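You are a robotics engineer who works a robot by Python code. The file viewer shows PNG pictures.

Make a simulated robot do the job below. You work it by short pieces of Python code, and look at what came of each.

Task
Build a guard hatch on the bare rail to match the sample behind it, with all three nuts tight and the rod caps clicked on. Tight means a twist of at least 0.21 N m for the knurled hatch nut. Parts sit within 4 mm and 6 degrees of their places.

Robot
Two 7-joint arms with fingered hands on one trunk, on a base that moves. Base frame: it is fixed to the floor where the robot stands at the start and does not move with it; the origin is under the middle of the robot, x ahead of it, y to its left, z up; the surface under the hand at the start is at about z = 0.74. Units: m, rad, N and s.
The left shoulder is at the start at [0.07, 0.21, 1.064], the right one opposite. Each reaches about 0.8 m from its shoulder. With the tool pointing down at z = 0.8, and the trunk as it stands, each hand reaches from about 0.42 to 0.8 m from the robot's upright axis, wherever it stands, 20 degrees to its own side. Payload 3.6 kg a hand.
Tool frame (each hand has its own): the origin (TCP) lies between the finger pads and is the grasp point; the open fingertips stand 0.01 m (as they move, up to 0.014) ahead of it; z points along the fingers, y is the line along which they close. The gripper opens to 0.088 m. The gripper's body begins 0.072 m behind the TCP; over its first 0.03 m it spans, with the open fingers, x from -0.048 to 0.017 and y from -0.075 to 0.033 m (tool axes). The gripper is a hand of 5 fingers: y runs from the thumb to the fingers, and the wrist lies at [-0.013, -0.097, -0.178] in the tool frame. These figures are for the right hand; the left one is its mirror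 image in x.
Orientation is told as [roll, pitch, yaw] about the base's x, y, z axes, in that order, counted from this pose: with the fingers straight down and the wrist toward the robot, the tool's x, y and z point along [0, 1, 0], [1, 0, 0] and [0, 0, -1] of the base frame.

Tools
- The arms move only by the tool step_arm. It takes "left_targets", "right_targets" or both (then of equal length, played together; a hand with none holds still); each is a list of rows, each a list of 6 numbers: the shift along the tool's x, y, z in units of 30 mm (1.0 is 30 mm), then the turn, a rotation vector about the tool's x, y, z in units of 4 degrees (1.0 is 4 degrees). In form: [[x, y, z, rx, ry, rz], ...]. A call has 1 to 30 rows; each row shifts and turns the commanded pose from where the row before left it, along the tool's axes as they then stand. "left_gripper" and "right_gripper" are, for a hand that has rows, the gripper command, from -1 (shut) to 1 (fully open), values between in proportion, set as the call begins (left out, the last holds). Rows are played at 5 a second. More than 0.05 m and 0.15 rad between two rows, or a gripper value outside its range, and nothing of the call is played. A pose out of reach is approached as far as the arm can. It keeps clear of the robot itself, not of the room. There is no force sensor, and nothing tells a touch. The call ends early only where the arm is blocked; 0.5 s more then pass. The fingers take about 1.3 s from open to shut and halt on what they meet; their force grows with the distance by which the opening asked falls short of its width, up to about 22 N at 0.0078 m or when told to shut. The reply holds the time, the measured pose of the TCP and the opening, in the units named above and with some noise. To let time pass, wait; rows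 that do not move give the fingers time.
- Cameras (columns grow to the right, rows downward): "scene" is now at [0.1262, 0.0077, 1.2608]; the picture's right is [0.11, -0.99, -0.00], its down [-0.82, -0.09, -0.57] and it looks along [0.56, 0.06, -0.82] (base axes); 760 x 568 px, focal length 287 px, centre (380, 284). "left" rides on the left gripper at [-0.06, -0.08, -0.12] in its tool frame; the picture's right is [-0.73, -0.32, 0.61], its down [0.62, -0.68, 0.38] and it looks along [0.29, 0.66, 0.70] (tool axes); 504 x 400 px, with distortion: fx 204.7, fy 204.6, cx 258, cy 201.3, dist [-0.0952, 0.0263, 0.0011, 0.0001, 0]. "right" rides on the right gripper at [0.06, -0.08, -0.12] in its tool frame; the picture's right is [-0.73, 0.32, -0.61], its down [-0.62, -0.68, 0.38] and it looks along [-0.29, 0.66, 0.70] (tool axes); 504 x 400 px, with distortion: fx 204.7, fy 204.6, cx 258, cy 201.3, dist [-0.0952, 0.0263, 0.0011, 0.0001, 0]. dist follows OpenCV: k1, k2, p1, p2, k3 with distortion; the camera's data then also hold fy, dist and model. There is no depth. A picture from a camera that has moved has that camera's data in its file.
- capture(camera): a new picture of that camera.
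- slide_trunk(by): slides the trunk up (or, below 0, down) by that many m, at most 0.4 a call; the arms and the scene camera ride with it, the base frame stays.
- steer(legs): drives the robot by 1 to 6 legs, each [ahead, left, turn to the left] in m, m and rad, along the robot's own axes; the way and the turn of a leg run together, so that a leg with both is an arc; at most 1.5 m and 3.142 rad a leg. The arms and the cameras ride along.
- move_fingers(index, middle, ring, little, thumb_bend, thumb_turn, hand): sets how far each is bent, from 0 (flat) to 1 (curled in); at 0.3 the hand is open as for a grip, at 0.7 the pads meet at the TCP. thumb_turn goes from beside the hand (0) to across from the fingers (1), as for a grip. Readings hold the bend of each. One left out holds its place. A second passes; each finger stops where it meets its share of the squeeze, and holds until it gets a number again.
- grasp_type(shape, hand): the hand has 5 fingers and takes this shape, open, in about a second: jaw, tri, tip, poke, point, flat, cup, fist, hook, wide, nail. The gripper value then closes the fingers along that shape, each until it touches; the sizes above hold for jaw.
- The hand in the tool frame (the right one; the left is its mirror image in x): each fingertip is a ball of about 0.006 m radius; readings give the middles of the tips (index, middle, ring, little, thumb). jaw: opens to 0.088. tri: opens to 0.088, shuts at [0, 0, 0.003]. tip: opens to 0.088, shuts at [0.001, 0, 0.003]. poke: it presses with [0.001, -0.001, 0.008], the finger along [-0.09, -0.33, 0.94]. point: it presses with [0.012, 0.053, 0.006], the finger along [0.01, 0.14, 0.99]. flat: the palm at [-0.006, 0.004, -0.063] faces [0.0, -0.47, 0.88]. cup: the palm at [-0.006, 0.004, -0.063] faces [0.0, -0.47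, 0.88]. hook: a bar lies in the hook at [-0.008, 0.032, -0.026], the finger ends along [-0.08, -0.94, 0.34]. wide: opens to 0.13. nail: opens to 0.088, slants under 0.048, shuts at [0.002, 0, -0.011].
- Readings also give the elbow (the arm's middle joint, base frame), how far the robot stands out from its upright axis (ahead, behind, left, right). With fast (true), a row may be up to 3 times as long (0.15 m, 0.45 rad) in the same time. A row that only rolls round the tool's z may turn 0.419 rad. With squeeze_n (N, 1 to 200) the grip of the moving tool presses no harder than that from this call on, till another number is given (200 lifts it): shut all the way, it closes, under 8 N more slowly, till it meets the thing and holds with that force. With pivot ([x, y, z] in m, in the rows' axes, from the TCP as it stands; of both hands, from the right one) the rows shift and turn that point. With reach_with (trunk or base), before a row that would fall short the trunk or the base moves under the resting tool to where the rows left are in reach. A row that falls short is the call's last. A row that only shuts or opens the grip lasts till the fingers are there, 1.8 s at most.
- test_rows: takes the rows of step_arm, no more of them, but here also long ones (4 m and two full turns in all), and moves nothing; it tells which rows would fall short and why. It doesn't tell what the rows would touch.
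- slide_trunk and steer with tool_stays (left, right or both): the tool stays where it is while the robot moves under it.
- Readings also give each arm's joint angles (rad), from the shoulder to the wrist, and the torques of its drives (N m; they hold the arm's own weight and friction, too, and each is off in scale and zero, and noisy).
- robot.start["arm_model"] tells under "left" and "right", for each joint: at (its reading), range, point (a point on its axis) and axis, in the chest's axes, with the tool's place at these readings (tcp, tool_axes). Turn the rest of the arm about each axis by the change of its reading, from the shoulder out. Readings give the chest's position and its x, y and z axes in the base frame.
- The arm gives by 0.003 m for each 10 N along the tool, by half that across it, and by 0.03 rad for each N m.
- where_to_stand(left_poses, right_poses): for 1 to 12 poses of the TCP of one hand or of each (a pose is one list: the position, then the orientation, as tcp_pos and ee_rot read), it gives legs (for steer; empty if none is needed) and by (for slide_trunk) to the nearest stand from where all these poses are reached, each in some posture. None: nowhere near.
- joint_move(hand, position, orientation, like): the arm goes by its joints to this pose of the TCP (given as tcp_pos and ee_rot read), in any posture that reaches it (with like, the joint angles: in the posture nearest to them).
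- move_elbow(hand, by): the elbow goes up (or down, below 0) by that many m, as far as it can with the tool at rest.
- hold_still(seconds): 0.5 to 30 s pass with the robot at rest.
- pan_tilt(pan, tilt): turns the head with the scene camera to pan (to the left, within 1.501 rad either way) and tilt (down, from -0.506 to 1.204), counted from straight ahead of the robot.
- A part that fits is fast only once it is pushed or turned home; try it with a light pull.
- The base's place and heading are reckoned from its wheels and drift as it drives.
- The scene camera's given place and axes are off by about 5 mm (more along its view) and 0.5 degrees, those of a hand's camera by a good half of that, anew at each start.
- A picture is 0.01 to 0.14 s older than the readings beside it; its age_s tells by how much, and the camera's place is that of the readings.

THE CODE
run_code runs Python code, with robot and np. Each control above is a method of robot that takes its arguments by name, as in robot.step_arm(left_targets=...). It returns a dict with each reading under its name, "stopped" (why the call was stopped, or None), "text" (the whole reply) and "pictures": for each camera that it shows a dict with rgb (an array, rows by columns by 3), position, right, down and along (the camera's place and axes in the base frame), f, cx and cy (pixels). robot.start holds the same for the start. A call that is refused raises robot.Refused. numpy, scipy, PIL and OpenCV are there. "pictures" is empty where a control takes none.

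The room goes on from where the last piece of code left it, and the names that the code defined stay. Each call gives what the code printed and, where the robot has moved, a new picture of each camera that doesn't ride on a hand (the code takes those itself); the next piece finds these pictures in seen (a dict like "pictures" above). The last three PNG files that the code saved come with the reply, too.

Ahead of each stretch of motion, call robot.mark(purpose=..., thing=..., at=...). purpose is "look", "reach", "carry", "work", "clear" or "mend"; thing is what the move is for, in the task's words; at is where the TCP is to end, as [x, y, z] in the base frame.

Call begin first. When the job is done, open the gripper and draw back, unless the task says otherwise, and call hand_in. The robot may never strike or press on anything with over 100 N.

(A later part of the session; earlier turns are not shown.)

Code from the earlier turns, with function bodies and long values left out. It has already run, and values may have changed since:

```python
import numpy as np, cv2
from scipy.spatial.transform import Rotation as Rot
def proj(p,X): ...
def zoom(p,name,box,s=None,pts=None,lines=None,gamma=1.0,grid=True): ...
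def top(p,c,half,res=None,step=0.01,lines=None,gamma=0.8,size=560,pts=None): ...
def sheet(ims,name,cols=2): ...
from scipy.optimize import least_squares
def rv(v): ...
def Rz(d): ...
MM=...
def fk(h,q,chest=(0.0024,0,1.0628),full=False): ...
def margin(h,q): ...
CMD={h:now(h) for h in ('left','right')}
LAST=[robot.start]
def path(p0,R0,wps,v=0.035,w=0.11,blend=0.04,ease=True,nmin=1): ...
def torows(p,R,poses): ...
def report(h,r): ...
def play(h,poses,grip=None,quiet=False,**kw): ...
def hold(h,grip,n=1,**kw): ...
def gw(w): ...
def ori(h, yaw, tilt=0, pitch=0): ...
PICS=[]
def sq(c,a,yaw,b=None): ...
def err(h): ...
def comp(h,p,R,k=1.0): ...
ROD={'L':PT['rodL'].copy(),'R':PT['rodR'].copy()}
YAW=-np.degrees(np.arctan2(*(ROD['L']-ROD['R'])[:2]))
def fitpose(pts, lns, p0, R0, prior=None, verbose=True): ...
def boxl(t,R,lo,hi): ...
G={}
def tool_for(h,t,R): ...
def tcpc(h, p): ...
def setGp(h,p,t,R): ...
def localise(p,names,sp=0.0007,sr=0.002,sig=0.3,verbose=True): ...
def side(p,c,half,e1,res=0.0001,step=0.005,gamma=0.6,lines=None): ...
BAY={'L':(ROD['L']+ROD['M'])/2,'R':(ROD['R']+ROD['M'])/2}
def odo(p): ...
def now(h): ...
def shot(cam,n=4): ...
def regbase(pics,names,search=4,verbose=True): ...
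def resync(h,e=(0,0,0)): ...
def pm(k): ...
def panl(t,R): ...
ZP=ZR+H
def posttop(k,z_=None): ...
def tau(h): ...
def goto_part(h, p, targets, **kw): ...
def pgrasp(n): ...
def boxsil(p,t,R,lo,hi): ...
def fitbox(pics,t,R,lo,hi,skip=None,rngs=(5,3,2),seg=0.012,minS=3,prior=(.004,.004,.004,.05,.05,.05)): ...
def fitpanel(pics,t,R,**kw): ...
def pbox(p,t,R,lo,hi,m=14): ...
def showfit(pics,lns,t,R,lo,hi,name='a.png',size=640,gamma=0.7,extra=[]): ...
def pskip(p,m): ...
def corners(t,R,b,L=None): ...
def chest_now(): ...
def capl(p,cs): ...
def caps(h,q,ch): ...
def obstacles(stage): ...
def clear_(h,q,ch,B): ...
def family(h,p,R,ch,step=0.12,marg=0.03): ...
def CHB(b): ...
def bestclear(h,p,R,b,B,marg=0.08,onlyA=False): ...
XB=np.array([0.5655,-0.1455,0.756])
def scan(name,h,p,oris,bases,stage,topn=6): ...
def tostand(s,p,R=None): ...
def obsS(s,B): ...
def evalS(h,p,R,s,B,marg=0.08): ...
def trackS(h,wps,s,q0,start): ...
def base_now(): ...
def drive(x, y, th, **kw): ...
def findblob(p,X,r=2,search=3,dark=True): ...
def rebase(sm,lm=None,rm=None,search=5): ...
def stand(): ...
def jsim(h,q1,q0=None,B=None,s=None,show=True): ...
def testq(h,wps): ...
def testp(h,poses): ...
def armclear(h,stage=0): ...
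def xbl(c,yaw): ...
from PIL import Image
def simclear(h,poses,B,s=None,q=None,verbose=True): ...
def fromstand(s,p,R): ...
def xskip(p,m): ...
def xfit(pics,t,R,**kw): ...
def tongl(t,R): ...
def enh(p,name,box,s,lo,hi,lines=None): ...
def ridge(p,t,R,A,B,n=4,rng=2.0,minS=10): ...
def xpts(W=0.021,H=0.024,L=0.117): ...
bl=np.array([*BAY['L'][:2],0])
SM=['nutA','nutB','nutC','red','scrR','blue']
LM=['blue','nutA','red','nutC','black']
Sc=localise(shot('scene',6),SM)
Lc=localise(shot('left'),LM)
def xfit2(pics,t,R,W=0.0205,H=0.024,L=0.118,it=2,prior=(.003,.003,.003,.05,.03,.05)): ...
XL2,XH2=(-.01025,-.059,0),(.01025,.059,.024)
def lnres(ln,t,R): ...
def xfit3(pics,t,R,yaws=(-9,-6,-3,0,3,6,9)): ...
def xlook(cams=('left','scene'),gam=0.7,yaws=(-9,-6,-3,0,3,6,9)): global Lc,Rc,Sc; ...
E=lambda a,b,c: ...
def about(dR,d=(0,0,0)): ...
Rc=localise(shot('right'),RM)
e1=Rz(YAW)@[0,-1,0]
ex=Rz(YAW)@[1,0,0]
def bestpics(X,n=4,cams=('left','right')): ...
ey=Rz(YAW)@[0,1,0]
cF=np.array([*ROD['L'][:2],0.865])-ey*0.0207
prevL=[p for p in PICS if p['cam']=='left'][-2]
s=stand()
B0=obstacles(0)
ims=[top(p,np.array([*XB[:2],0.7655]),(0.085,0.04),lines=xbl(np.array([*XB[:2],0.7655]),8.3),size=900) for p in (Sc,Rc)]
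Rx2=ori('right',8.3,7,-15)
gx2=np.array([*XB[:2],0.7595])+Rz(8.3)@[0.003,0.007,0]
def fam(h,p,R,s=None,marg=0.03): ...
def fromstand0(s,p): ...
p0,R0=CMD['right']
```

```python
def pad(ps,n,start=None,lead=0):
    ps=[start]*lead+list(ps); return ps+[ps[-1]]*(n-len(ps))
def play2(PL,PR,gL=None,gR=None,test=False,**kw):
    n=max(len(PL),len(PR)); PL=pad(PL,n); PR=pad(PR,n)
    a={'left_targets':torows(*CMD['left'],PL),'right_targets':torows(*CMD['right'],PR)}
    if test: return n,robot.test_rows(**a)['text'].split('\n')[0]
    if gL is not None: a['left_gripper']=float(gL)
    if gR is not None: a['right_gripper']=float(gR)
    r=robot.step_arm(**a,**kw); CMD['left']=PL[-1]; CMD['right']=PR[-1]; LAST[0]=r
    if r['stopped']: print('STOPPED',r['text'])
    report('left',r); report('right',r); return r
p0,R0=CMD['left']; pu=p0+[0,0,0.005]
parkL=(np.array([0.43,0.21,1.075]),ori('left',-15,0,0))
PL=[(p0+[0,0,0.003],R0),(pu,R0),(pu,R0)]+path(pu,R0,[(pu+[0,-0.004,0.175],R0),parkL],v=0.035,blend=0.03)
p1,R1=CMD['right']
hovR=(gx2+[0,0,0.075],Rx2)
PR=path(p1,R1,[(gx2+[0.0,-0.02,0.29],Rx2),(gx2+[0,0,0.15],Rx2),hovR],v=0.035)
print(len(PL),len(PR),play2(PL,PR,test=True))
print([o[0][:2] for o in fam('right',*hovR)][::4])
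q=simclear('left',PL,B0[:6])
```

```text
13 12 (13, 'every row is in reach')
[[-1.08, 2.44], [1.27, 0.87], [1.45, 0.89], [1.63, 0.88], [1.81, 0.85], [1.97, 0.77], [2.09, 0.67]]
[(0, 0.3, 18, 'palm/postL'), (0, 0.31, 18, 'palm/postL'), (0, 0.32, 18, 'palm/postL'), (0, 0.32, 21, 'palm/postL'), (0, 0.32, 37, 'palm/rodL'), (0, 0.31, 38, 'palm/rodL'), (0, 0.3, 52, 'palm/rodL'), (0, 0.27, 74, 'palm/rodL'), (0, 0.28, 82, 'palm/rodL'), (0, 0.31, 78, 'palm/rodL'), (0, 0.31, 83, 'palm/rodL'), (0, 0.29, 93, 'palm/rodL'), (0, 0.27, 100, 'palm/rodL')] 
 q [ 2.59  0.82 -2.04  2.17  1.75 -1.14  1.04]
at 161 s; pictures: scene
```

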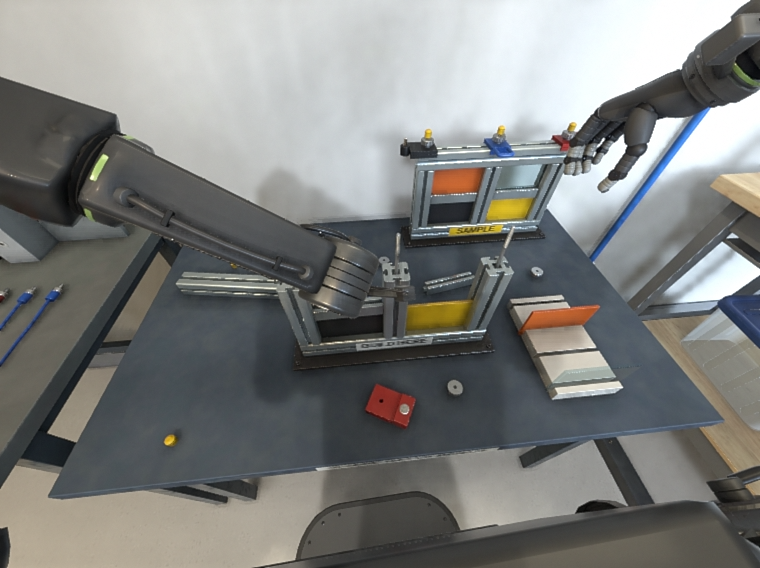

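```python
hovR=(gx2+[0,0,0.03],Rx2)
print([(o[0][:2],o[1]) for o in fam('right',*hovR,marg=0.0) if o[0][1]>1.57])
PR=path(p1,R1,[(gx2+[0.0,-0.02,0.29],Rx2),(gx2+[0,0,0.15],Rx2),hovR],v=0.035)
n,tp=play2(PL,PR,test=True); print(n,tp)
if 'every row' in tp:
    robot.mark(purpose='reach',thing='second crossbar',at=[float(a) for a in gx2])
    LAST[0]=robot.grasp_type(shape='tri',hand='right')
    r=play2(PL,PR,gL=gw(0.042),gR=gw(0.042))
    armclear('right')
    Rc=shot('right'); Sc=localise(shot('scene',6),SM); Lc=localise(shot('left'),LM)
    Image.fromarray(Rc['rgb']).resize((1008,800),Image.LANCZOS).save('a.png')
    Image.fromarray(Lc['rgb']).resize((1008,800),Image.LANCZOS).save('b.png')
    sheet([side(p,bl+[0,0,0.86]-ex*0.0103,(0.07,0.03),e1,res=0.0002,step=0.005) for p in (Sc,Lc)],'c.png',2)
```

```text
[([-1.11, 2.53], 0.03)]
13 every row is in reach
left t=166.1 stop: None p [0.4236 0.2123 1.073 ] err mm [-6.4  2.3 -2. ] rot err deg [ 0.05 -0.11 -0.04] w 0.0425 bend [0.51, 0.51, 0.95, 0.96, 0.51, 1.0]
    q [2.571, 0.852, -1.991, 2.201, 1.733, -1.175, 1.063] tau [7.53, -3.31, 4.67, -4.29, -0.22, 0.21, 0.14] elbow [0.2081, 0.5164, 1.2451] chest z 1.0633
right t=166.1 stop: None p [ 0.5655 -0.1342  0.7901] err mm [-1.9  4.   0.6] rot err deg [-0.24  0.07  0.02] w 0.0402 bend [0.51, 0.51, 0.95, 0.96, 0.52, 1.0]
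    q [-1.127, 2.499, 0.6, 1.595, 1.82, -0.538, 0.663] tau [19.83, 2.32, 6.98, -1.28, -0.03, 0.47, 0.01] elbow [0.3137, -0.2914, 1.1509] chest z 1.0633
right arm clearance 35 mm fore/rodR
loc scene 5 [ 0.2 -0.2  0. ] [-0.06 -0.03 -0.01] res [0.1 0.2 0.1 0.1 1.2]
loc left 3 [0.2 0.1 0.1] [ 0.01 -0.04  0.04] res [0.1 0.  0.2]
at 166 s; pictures: scene, a.png, b.png, c.png
```

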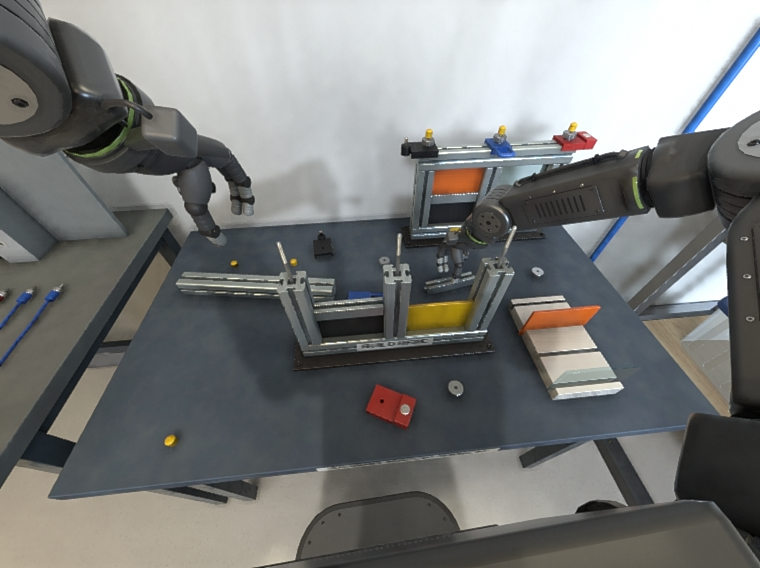

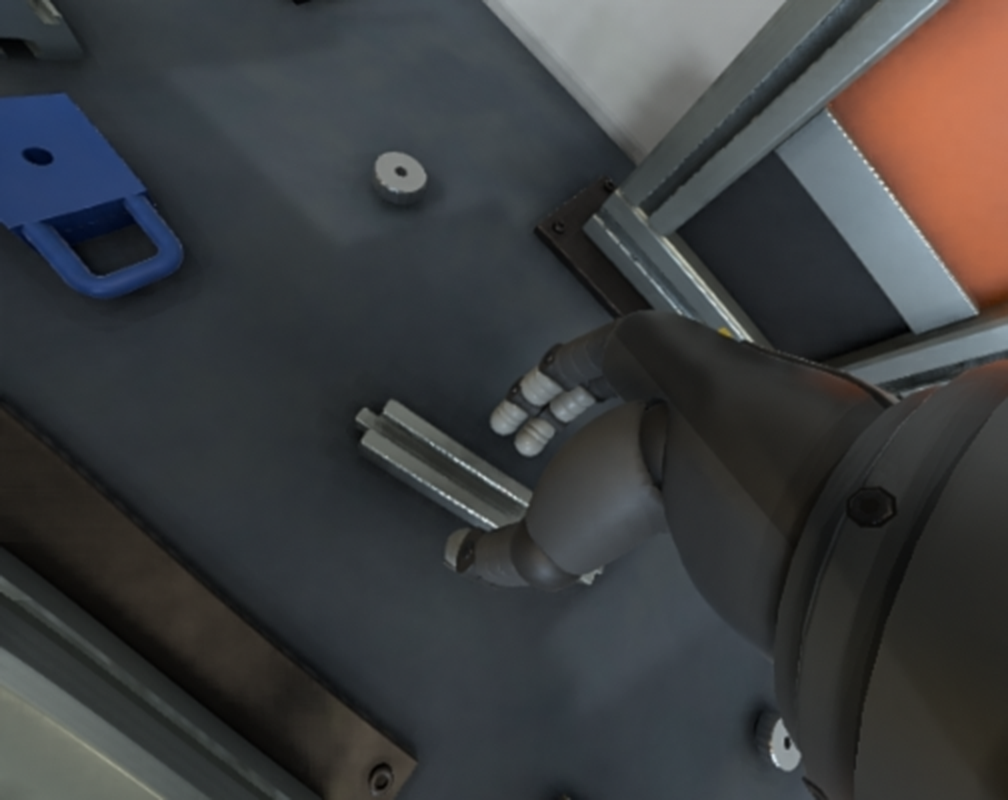

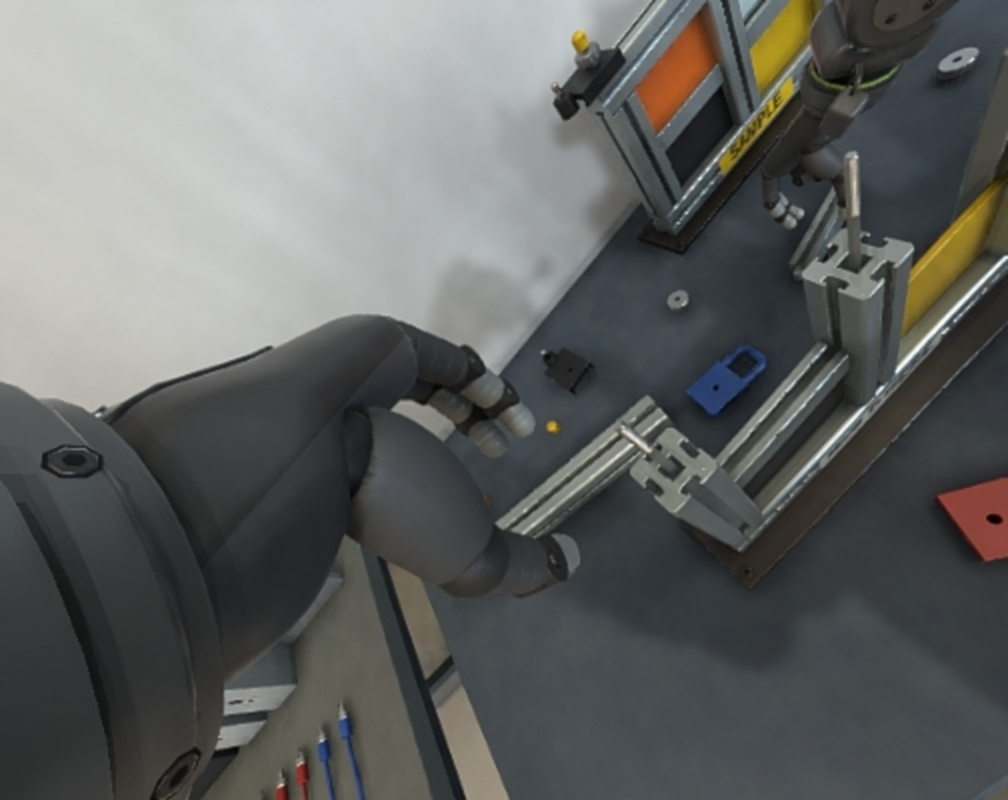

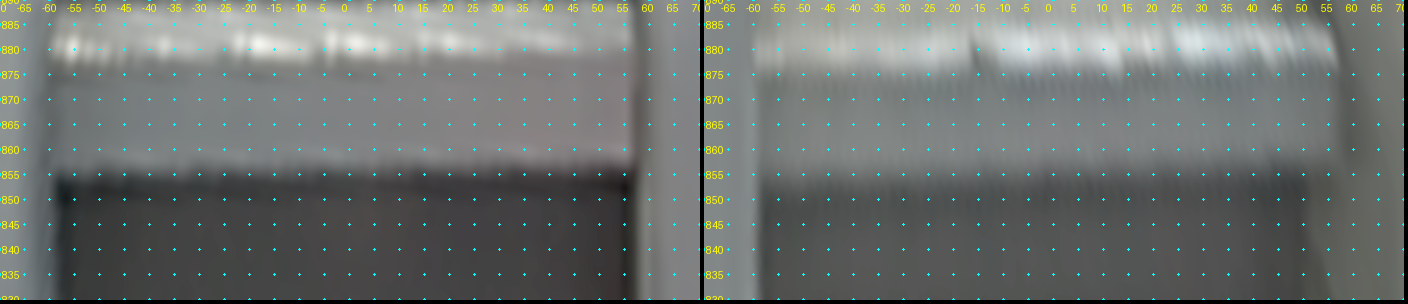

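```python
HOLD='right'; RM=['blue','nutA','scrR2','nutB']
Rc=localise(Rc,RM)
t,R,lns=fitbox([Rc],np.array([*XB[:2],0.7412]),Rz(8.3),XL2,XH2,xskip,rngs=(3,2,2),prior=(.003,.003,.0003,.003,.003,.03))
showfit([Rc],lns,t,R,XL2,XH2,size=800,extra=tongl(t,R))
XB2=t.copy()
gx2=np.array([*t[:2],0.7595])+Rz(8.3)@[0.003,0.007,0]
print(gx2,tcpc('right',Rc)[0],now('right')[0])
poses=path(*CMD['right'],[comp('right',gx2,Rx2)],v=0.012)
print(testp('right',poses)); q=simclear('right',path(*now('right'),[(gx2,Rx2)],v=0.012),B0[:-2])
print(MM['right']['rng'])
r=robot.test_rows(right_targets=torows(*CMD['right'],poses)); print(r['text'])
```

```text
loc right 2 [-0.2 -1.  -0.8] [-0.09  0.06 -0.05] res [0.2 0. ]
pose [ 0.566  -0.1439  0.7416] rpy [0.05 0.2  8.61] sd [0.2 0.2 0.3] [0.17 0.18 0.26] 
 res [-0.1  0.5 -0.7 -0.6 -0.4  0.4  0.5  0.6  0.4 -0.2  0.3 -0.  -0.   0.2  0.   0.2  0. ]
[ 0.5679 -0.1365  0.7595] [ 0.5651 -0.1355  0.7893] [ 0.5655 -0.1342  0.7901]
right hand would fall short: row 4 (row 4: joint 1, 2 at its end (1 is at the shoulder); short by 0.005 m and 0.0 rad; another posture of the arm reaches the last pose; with reach_with the robot looks for a place from which the rows are in reach)
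[(2, 0.03, 33, 'fore/rodR'), (8, 0.03, 30, 'drum/postR'), (14, 0.03, 25, 'drum/postR'), (17, 0.03, 23, 'drum/postR')] 
 q [-1.12  2.54  0.49  1.61  1.85 -0.41  0.67]
[[-1.1519  2.9671]
 [-0.4014  2.5656]
 [-2.5656  2.5656]
 [ 0.0349  2.5133]
 [-2.8623  2.8623]
 [-1.4137  1.4137]
 [-3.002   3.002 ]]
right hand would fall short: row 4 (row 4: joint 1, 2 at its end (1 is at the shoulder); short by 0.005 m and 0.0 rad; another posture of the arm reaches the last pose; with reach_with the robot looks for a place from which the rows are in reach)
right fingertips at the last pose, as now bent (base frame): [[0.594, -0.123, 0.748], [0.596, -0.137, 0.747], [0.58, -0.16, 0.801], [0.581, -0.17, 0.805], [0.544, -0.138, 0.761]]
at 166 s; pictures: scene, a.png
```

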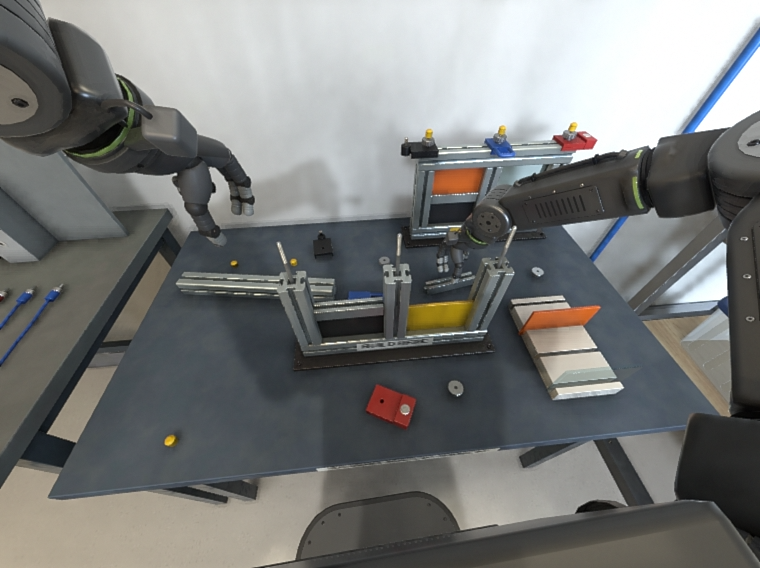

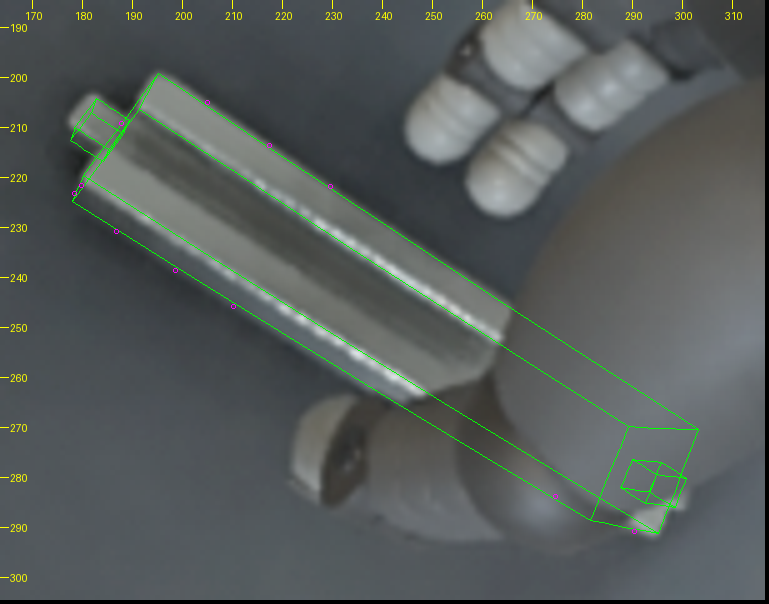

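```python
def trunk(by,**kw):
    E_={h:err(h) for h in CMD}; z0=LAST[0]['chest position'][2]
    r=robot.slide_trunk(by=float(by),**kw); LAST[0]=r; print('t',r['time_s'],r['stopped'],'chest z',r['chest position'][2])
    for h in CMD: resync(h,E_[h][0])
    return r
Rx2=ori('right',8.6,7,-13); gx2[2]=0.7585
s=stand(); s2=(s[0],s[1],s[2],s[3]-0.022)
pn,Rn=now('right'); q=simclear('right',path(pn-[0,0,0.022],Rn,[(gx2,Rx2)],v=0.005),B0[:-2],s=s2)
Rb2=ori('right',YAW,7,-13)
q2=simclear('right',path(gx2,Rx2,[(gx2+[0,0,0.29],Rx2),(np.array([0.434,-0.058,1.06]),Rb2),(np.array([0.434,-0.058,0.874]),Rb2)],v=0.04),B0[:6],s=s2,q=q)
```

```text
[(0, 0.03, 30, 'fore2/postR'), (0, 0.03, 28, 'fore2/postR'), (1, 0.03, 26, 'fore2/postR'), (1, 0.03, 25, 'fore2/postR')] 
 q [-1.12  2.54  0.53  1.59  1.85 -0.43  0.66]
[(0, 0.05, 31, 'drum/postR'), (0, 0.1, 40, 'fore2/rodR'), (0, 0.13, 52, 'fore2/rodR'), (0, 0.15, 68, 'cam/rodR'), (0, 0.16, 87, 'cam/rodR'), (0, 0.15, 105, 'flange/rodR'), (0, 0.13, 127, 'flange/rodR'), (0, 0.13, 133, 'palm/rodR'), (0, 0.15, 114, 'palm/rodR'), (0, 0.16, 95, 'palm/rodR'), (0, 0.16, 86, 'palm/rodR'), (0, 0.16, 71, 'palm/rodR'), (0, 0.17, 45, 'palm/rodR'), (0, 0.18, 29, 'palm/rodR'), (0, 0.19, 25, 'flange/rodR'), (0, 0.19, 11, 'palm/postR'), (0, 0.2, 10, 'palm/postR')] 
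 q [-0.79  2.37  0.76  2.25  1.43 -0.9   1.52]
at 166 s; pictures: none, as the robot has not moved
```

```python
trunk(-0.024)
print(now('right')[0])
poses=path(*CMD['right'],[comp('right',gx2+[0,0.0008,0.0003],Rx2)],v=0.006,nmin=3)
tp=testp('right',poses); print(tp)
if 'every row' in tp:
    play('right',poses,gw(0.035))
    Rc=localise(shot('right'),RM); print(tcpc('right',Rc)[0]-gx2)
    zoom(Rc,'a.png',(150,160,330,320),5,gamma=0.7,lines=boxl(XB2,Rz(8.6),XL2,XH2))
    print(LAST[0]['right_fingertips'])
```

```text
t 167.2 None chest z 1.042
left [0.4296 0.2107 1.0524] [  0.07   0.05 -15.1 ]
right [ 0.5657 -0.1382  0.764 ] [ 6.75 15.14  8.28]
[ 0.5637 -0.1342  0.7646]
every row is in reach
right t=168.2 stop: None p [ 0.5685 -0.1363  0.7599] err mm [-1.4  3.4  1.6] rot err deg [ 0.13  0.19 -0.21] w 0.0356 bend [0.54, 0.54, 0.95, 0.96, 0.54, 1.0]
    q [-1.138, 2.496, 0.583, 1.6, 1.777, -0.48, 0.698] tau [19.03, 2.96, 6.43, -1.57, -0.13, 0.57, 0.1] elbow [0.3136, -0.2914, 1.1248] chest z 1.042
loc right 1 [-0.2 -0.3 -0.4] [-0.04  0.04 -0.01] res [0.1]
[ 0.0002 -0.0002  0.0009]
[[0.0071, 0.0245, 0.0034], [-0.0074, 0.0224, 0.0036], [-0.0212, -0.0053, -0.0471], [-0.0313, -0.0068, -0.052], [0.0006, -0.0243, 0.0028]]
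at 168 s; pictures: scene, a.png
```

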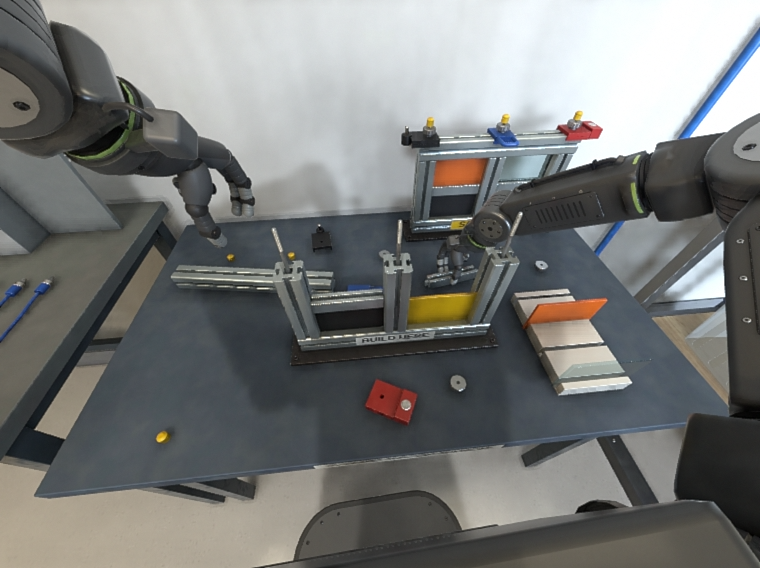

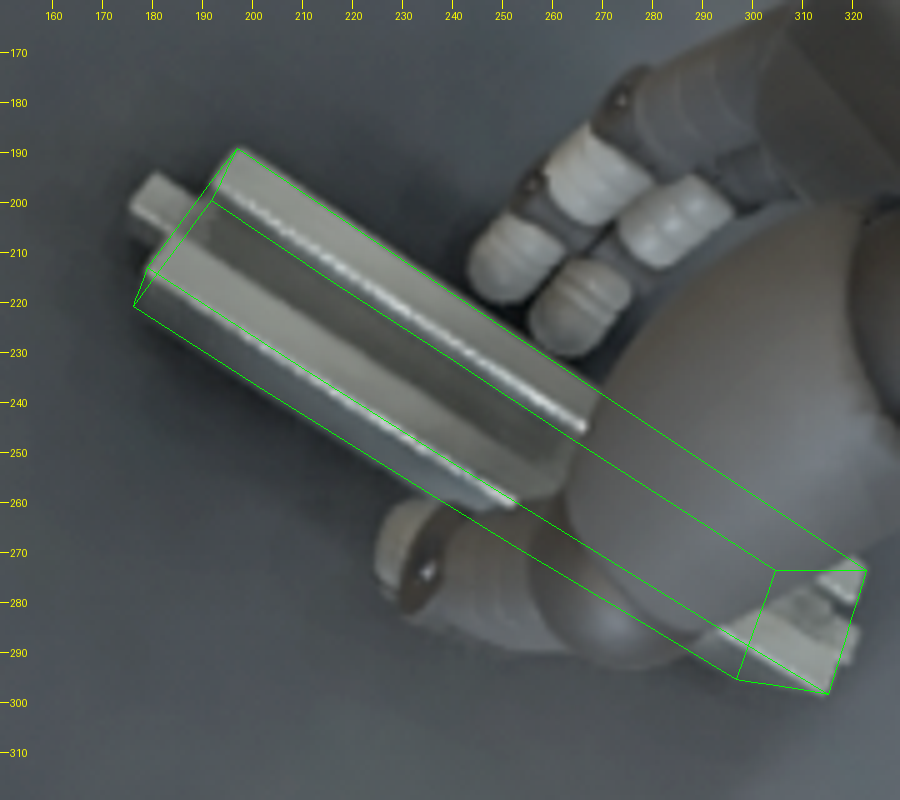

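```python
p0,R0=CMD['right']
play('right',[(p0-[0,0,0.0015],R0)],quiet=True) if False else None
r=hold('right',-1,squeeze_n=11); print(r['right_fingertips'])
Rc=localise(shot('right'),RM,verbose=False)
setGp('right',Rc,XB2,Rz(8.6))
robot.mark(purpose='carry',thing='second crossbar',at=[0.433,-0.058,0.875])
t,R,ln=xfit3([Rc],XB2,Rz(8.6),(-4,0,4))
showfit([Rc],ln,t,R,XL2,XH2,size=800,extra=tongl(t,R))
```

```text
right t=170.0 stop: None p [ 0.5688 -0.1361  0.76  ] err mm [-1.1  3.6  1.8] rot err deg [ 0.13  0.1  -0.19] w 0.0173 bend [0.63, 0.63, 0.99, 1.0, 0.6, 1.0]
    q [-1.138, 2.498, 0.583, 1.6, 1.775, -0.48, 0.7] tau [19.28, 2.69, 6.0, -0.94, -0.1, 0.32, 0.03] elbow [0.3136, -0.2914, 1.1248] chest z 1.042
[[0.0076, 0.0128, 0.0034], [-0.0063, 0.0136, 0.0043], [-0.0214, -0.0061, -0.0512], [-0.0301, -0.0074, -0.0561], [-0.0001, -0.0169, 0.002]]
fit [ 0.5645 -0.1435  0.7454] [2.77 2.49 9.9 ] score 15.9 of 18 [-0.3  0.5 -0.3 -0.5 -0.3  0.1 -0.   0.1  0.2 -0.1 -0.   0.2 -0.   0.1  0.1  0.6 -0.2 -0.2]
at 170 s; pictures: scene, a.png
```

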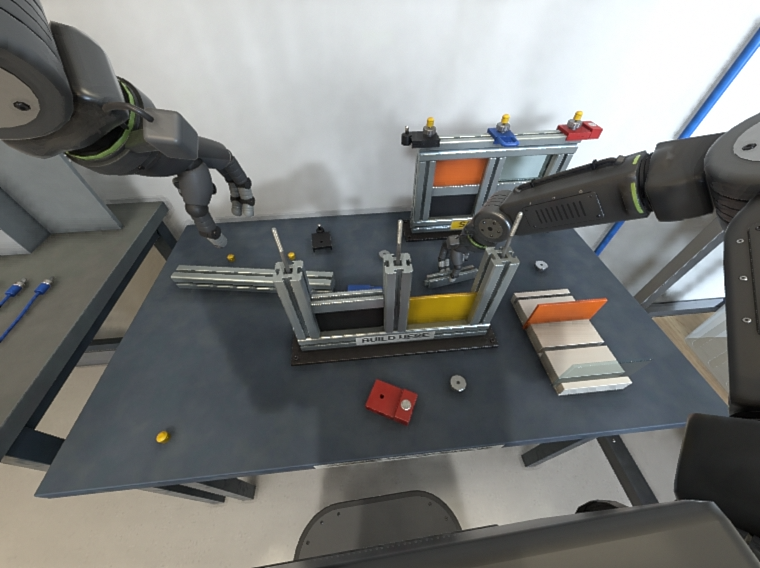

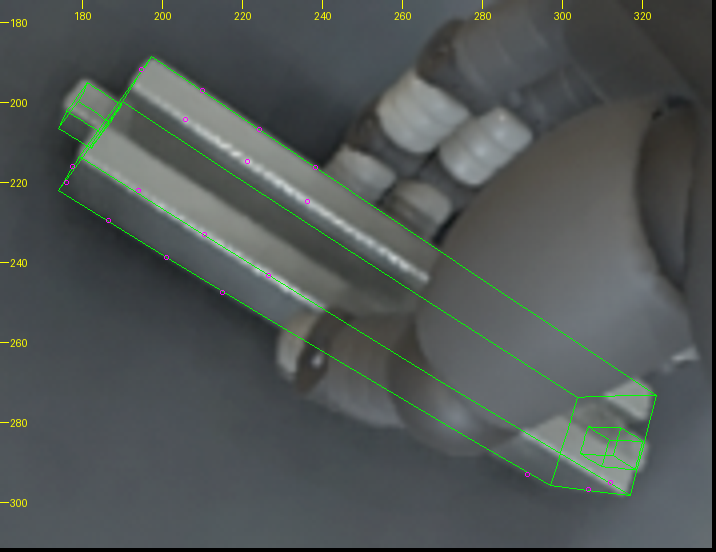

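```python
br=np.array([*BAY['R'][:2],0])
tg=[(XB2+[0,0,0.02],Rz(8.6)),(XB2+[0,0,0.20],Rz(8.6)),(np.array([0.50,-0.085,1.04]),Rz(0)),(br+[0,0,1.04],Rz(YAW)),(br+[0,0,ZP+0.016],Rz(YAW))]
wp=[tool_for('right',*a) for a in tg]
q=simclear('right',path(*now('right'),wp,v=0.035,blend=0.03),B0[:6])
e_,E_=err('right'); wpc=[(a-e_,b) for a,b in wp]
p0,R0=CMD['right']
poses=path(p0,R0,wpc[:1],v=0.01,ease=False)+path(*wpc[0],wpc[1:],v=0.035,blend=0.03); tp=testp('right',poses); print(len(poses),tp)
if 'every row' in tp:
    play('right',poses)
    RM=['blue','nutA','nutB','nutC','red','black']; LM=['blue','nutA','red','black','nutB']; SM=['nutB','nutC','red','scrR','black']
    t,R=xlook(('right','scene','left'))
```

```text
[(0, 0.04, 32, 'drum/postR'), (0, 0.1, 40, 'fore2/rodR'), (0, 0.13, 48, 'fore2/rodR'), (0, 0.14, 62, 'drum/rodR'), (0, 0.15, 76, 'cam/rodR'), (0, 0.16, 91, 'flange/rodR'), (0, 0.15, 92, 'flange/rodR'), (0, 0.15, 94, 'flange/rodR'), (0, 0.13, 101, 'palm/rodR'), (0, 0.13, 102, 'palm/rodR'), (0, 0.15, 94, 'palm/rodR'), (0, 0.17, 82, 'palm/rodR'), (0, 0.18, 60, 'palm/rodR'), (0, 0.19, 42, 'palm/rodR'), (0, 0.2, 36, 'palm/rodR')] 
 q [-0.54  2.37  0.83  2.14  1.84 -1.04  1.25]
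17 every row is in reach
right t=174.0 stop: None p [ 0.4338 -0.0591  0.9832] err mm [-1.8  3.2  1.1] rot err deg [0.08 0.04 0.04] w 0.0171 bend [0.63, 0.63, 1.0, 1.0, 0.6, 1.0]
    q [-0.506, 2.37, 0.803, 2.155, 1.855, -1.025, 1.243] tau [12.17, 3.68, 6.85, -1.82, -0.47, 0.53, 0.08] elbow [0.2025, -0.3171, 1.2355] chest z 1.04
part [ 0.4294 -0.0666  0.9666] [ 0.02  0.04 -2.4 ]
Traceback (most recent call last):
  File "code101", line 23, in xlook
    t,R=partp(HOLD,pics[0]); t,R,ln=xfit3(pics,t,R,yaws)
                                    ~~~~~^^^^^^^^^^^^^^^
  File "code101", line 11, in xfit3
    a,b,ln=xfit2(pics,t,Rz(y)@R,it=3)
           ~~~~~^^^^^^^^^^^^^^^^^^^^^
  File "code95", line 18, in xfit2
    ln+=ridge(p,t,R,(-W/2+.0003,sg*0.018,H),(-W/2+.0003,sg*0.055,H),3,rng=rg)+ridge(p,t,R,(.0042,sg*0.018,H),(.0042,sg*0.055,H),3,rng=rg)+edges(p,t,R,(-W/2,sg*0.018,0),(-W/2,sg*0.055,0),3,rng=rg)+edges(p,t,R,(W/2,sg*0.02,H),(W/2,sg*0.055,H),3,rng=rg,minS=6)
        ~~~~~^^^^^^^^^^^^^^^^^^^^^^^^^^^^^^^^^^^^^^^^^^^^^^^^^^^^^^^^^^^^^^^^
  File "code94", line 9, in ridge
    pr=map_coordinates(sub,[Q[...,1],Q[...,0]],order=3,mode='nearest').mean(1)
       ~~~~~~~~~~~~~~~^^^^^^^^^^^^^^^^^^^^^^^^^^^^^^^^^^^^^^^^^^^^^^^^
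ValueError: can't extend empty axis 1 using modes other than 'constant' or 'empty'
at 174 s; pictures: scene
```

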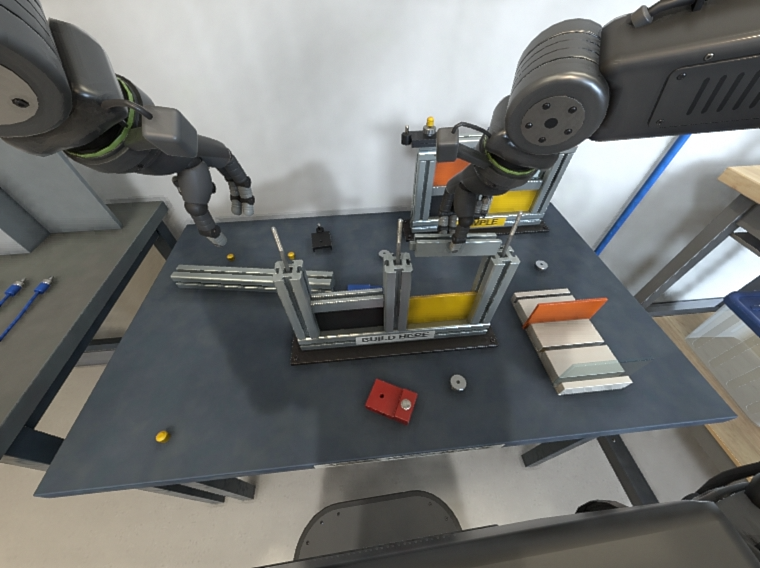

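```python
t,R=xlook(('right','scene'),yaws=(-6,-3,0,3,6))
ims=[]
for k in 'MR':
    c,l=posttop(k)
    for p in (Sc,Rc): ims.append(top(p,c,0.03,lines=l+[sq(c+Rz(YAW)@[0,s_*0.0165,0],0.008,YAW,0.007) for s_ in (-1,1)],size=480))
sheet(ims,'b.png',2)
Image.fromarray(Rc['rgb']).resize((1008,800),Image.LANCZOS).save('c.png')
```

```text
part [ 0.4294 -0.0666  0.9666] [ 0.02  0.04 -2.4 ]
fit [ 0.4278 -0.0653  0.9663] [ 3.46  6.72 -2.88] score 29.3 of 40 [-0.   0.1 -0.3 -0.6 -0.3 -0.2  0.7  1.  -0.4 -0.5 -0.5  0.6  0.8  0.7 -0.3  0.1  0.9  0.4  0.3 -0.5 -0.3 -0.2  0.3  0.2  0.  -0.1 -0.1 -0.4  0.8 -0.1 -0.5
  1.2 -0.2  0.  -0.2 -0.4 -0.4  0.  -0.  -0.1]
[[0.0076, 0.0128, 0.0034], [-0.0086, 0.0131, 0.0043], [-0.0207, -0.0045, -0.0548], [-0.0311, -0.0055, -0.0585], [-0.0001, -0.0169, 0.002]] [0.63, 0.63, 1.0, 1.0, 0.6, 1.0]
at 174 s; pictures: a.png, b.png, c.png
```

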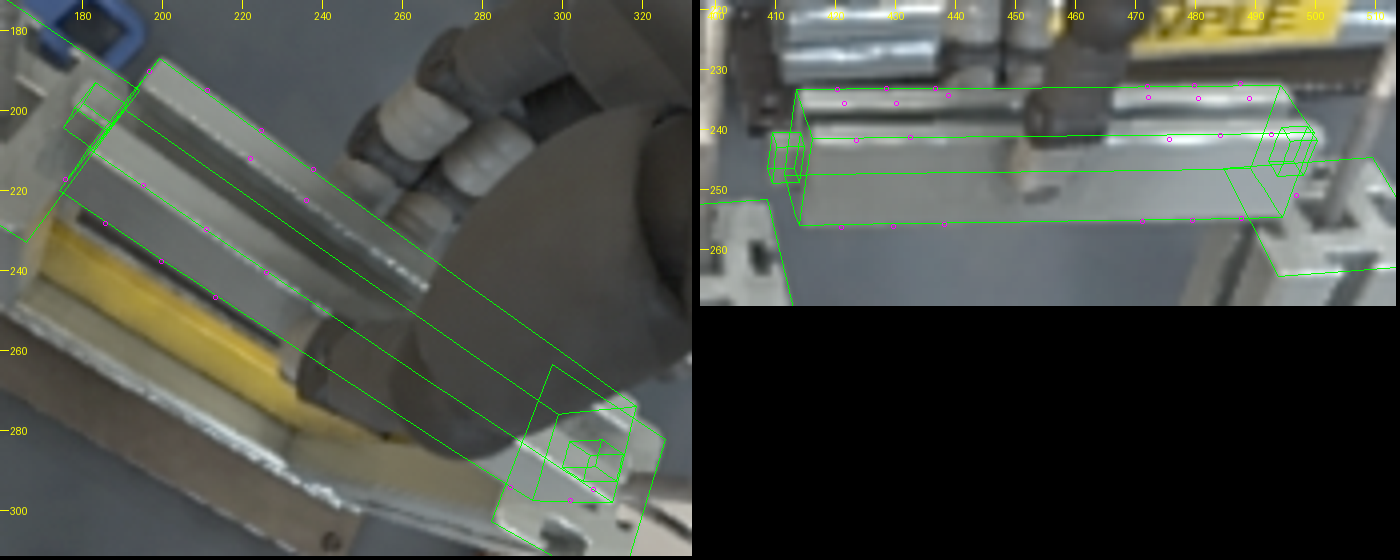

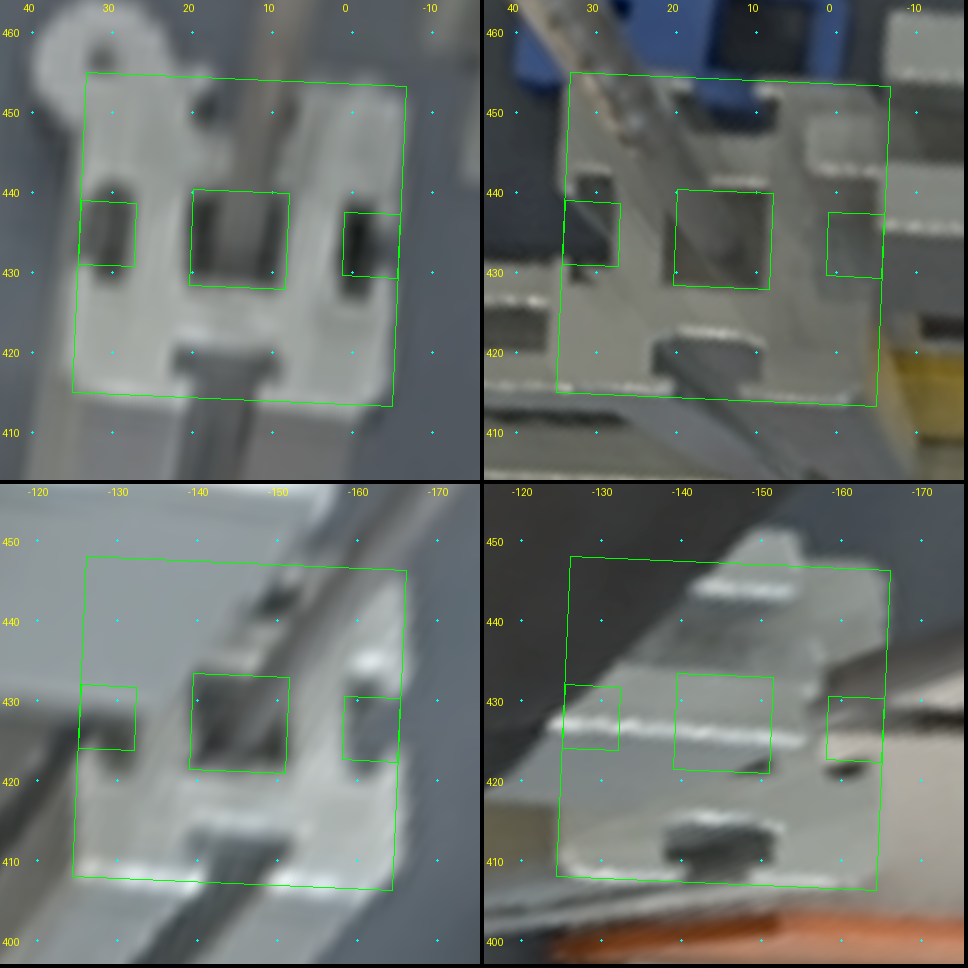

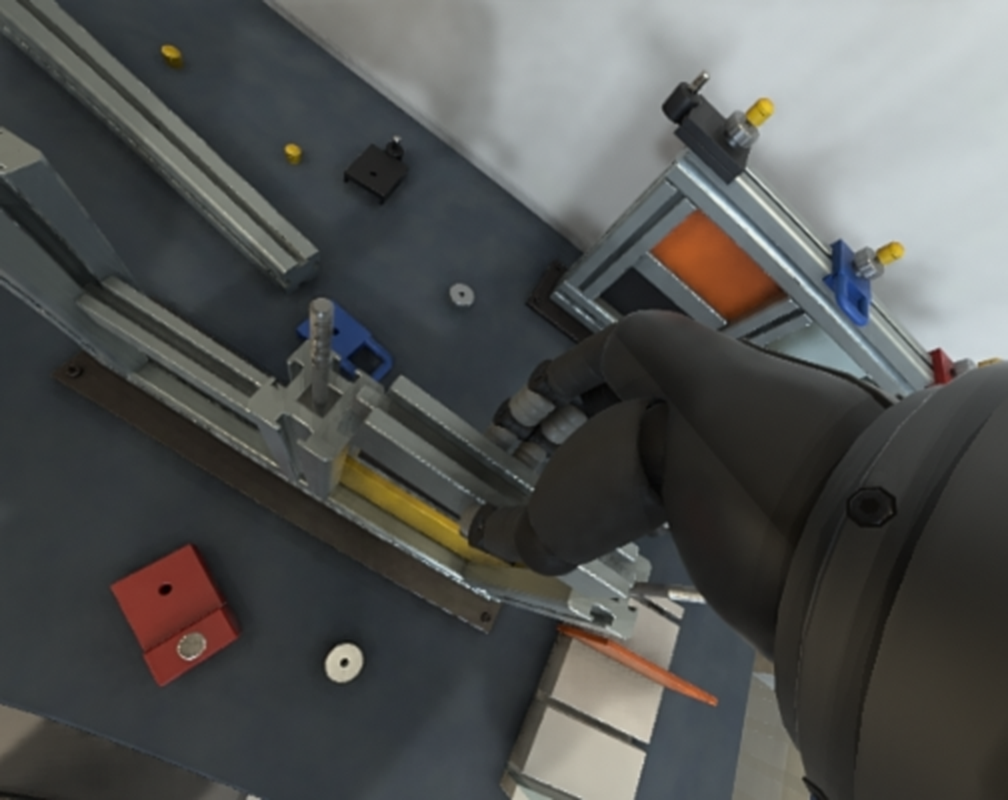

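```python
enh(Rc,'a.png',(168,178,222,232),16,60,170); enh(Rc,'b.png',(275,262,330,310),16,60,200); enh(Sc,'c.png',(402,222,512,266),13,80,210)
```

```text
at 174 s; pictures: a.png, b.png, c.png
```

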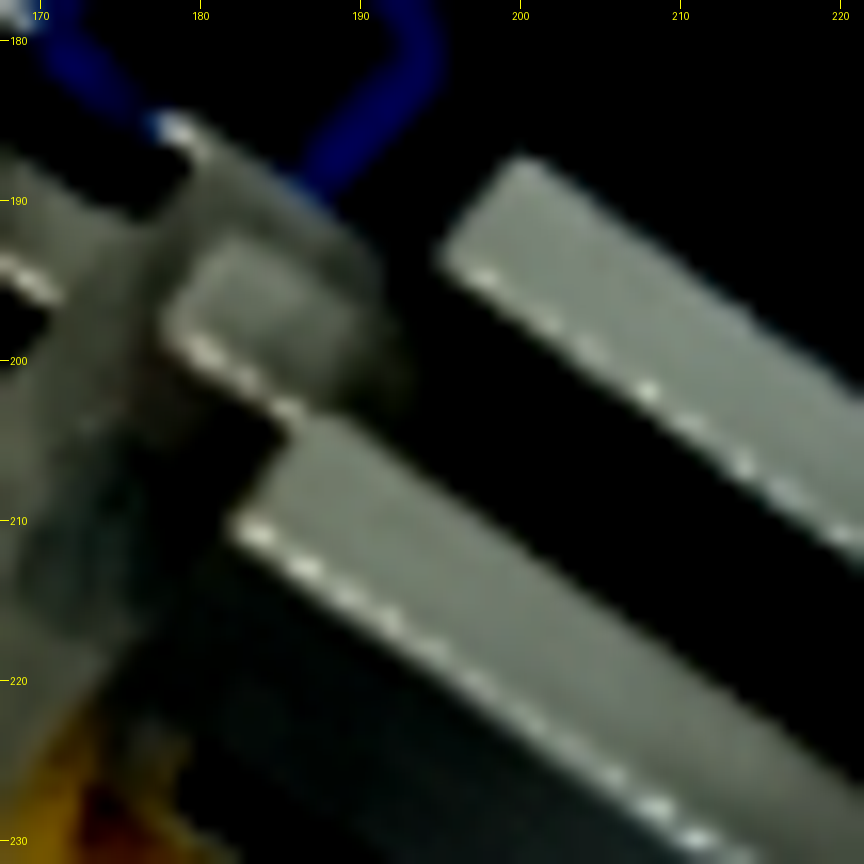

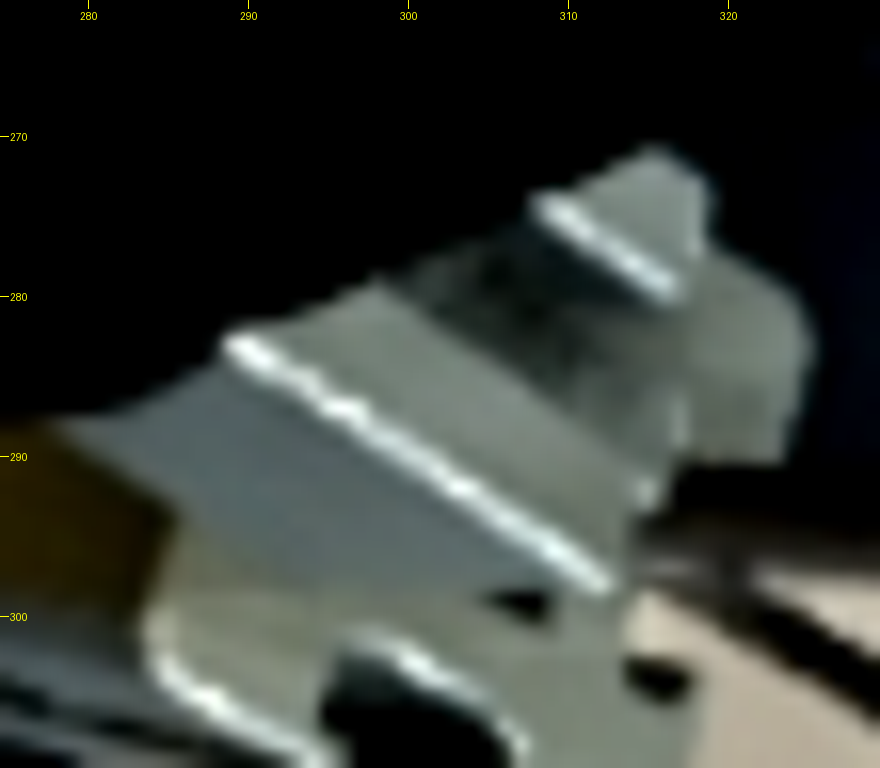

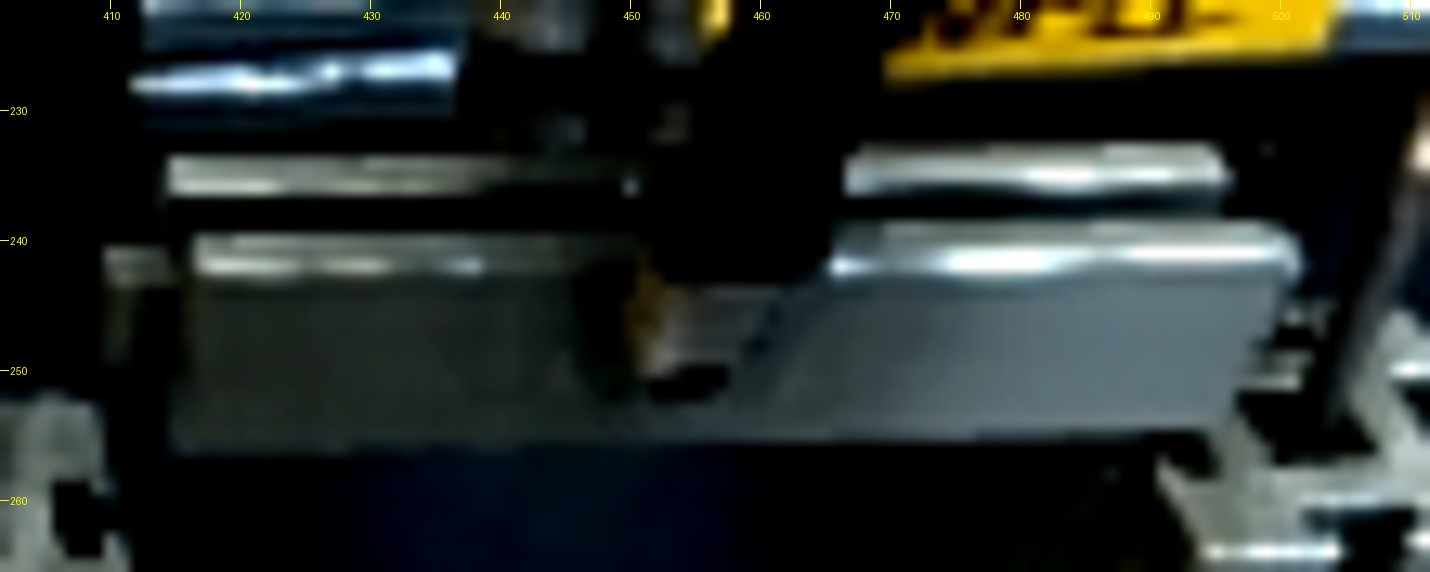

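```python
def xp2(W,H,L,S): return [(Rc,(W/2,L/2,H),(200,186.5)),(Rc,(S/2,L/2,H),(194.3,193.7)),(Rc,(-S/2,L/2,H),(187,202.3)),(Rc,(-W/2,L/2,H),(181.6,210.3)),
 (Rc,(W/2,-L/2,H),(319.3,272.6)),(Rc,(S/2,-L/2,H),(317,280)),(Rc,(-W/2,-L/2,H),(312.8,298.6)),
 (Sc,(W/2,L/2,H),(413.8,232.9)),(Sc,(-W/2,L/2,H),(416,242.2)),(Sc,(-W/2,L/2,0),(414.3,256.5)),(Sc,(W/2,-L/2,H),(494.7,231.9)),(Sc,(-W/2,-L/2,H),(501.3,241.3)),(Sc,(-W/2,-L/2,0),(494.8,254.8))]
lnk=[l for l in xfit2([Rc,Sc],t,R)[2] if abs(l[1][1]-l[2][1])>0.002]
def f_(x):
    R_=rv(x[3:6])@R; t_=t+x[:3]; W,H,L,S=x[6:]; r=[]
    for p,m,uv in xp2(W,H,L,S): r+=list(proj(p,t_+R_@np.array(m))[0]-uv)
    return np.array(r)
so=least_squares(f_,np.r_[np.zeros(6),0.0205,0.024,0.118,0.008],x_scale=[.001]*3+[.01]*3+[.001]*4); print(so.x[6:],t+so.x[:3],np.round(Rot.from_matrix(rv(so.x[3:6])@R).as_euler('xyz',degrees=True),2),np.round(so.fun,1))
t2,R2=fitpose(xp2(0.0205,0.024,0.1185,0.008),lnk,t,R)
print('tongues',t2+R2@[0,0.062,0.012],t2+R2@[0,-0.062,0.012])
print(G['right'],tcpc('right',Rc)[0])
```

```text
pose [ 0.4276 -0.0654  0.9665] rpy [ 3.32  6.79 -3.03] sd [0.2 0.2 0.3] [0.37 0.52 0.24] 
 res [-0.1 -0.1 -0.6 -0.3 -0.3  0.8  1.  -0.3 -0.4 -0.5  0.6  0.8  0.7 -0.4  0.1 -0.   0.9  0.4  0.3 -0.5 -0.2 -0.1  0.3  0.2  0.  -0.1 -0.1 -0.4  0.8 -0.1 -0.5
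  1.1 -0.1 -0.  -0.2 -0.4 -0.5  0.  -0.  -0.1  0.   0.  -0.   0.   0.   0. ]
[0.022  0.0239 0.1191 0.0082] [ 0.4288 -0.0658  0.9657] [ 3.74  5.65 -2.47] [-0.  -0.3  0.1 -0.3  0.4  0.2 -0.4  0.3  0.1  0.2  0.5  0.4  0.2 -0.2 -0.4  0.3  0.4 -0.  -0.3 -0.1 -0.4  0.6 -0.9 -0.2  0.1  0.1]
pose [ 0.4281 -0.0655  0.9662] rpy [ 3.63  6.23 -2.68] sd [0.2 0.1 0.2] [0.23 0.51 0.15] 
 res [-0.7  0.6 -0.1 -0.1  0.4  0.2  0.1 -0.5 -0.3  1.5  0.2  1.1  0.2 -0.5 -0.2  0.5  0.3 -0.5 -0.3 -0.5 -0.2  0.8 -1.1 -0.6 -0.1 -0.1  0.2  0.5 -0.6 -0.2 -0.1
  0.7  1.  -0.6 -0.6 -0.6  0.5  0.8  0.8  0.8  0.4  0.3 -0.5 -0.2 -0.1  0.3  0.2  0.1 -0.1 -0.1 -0.4 -0.  -0.4  1.2 -0.1 -0.  -0.2 -0.5 -0.5 -0.  -0.  -0.1]
tongues [ 0.4326 -0.0046  0.982 ] [ 0.426  -0.1281  0.9742]
(array([-0.0091,  0.0006,  0.0173]), array([[ 0.0312,  0.9922,  0.1206],
       [ 0.9739, -0.003 , -0.2271],
       [-0.225 ,  0.1246, -0.9664]])) [ 0.4333 -0.0598  0.9846]
at 174 s; pictures: none, as the robot has not moved
```

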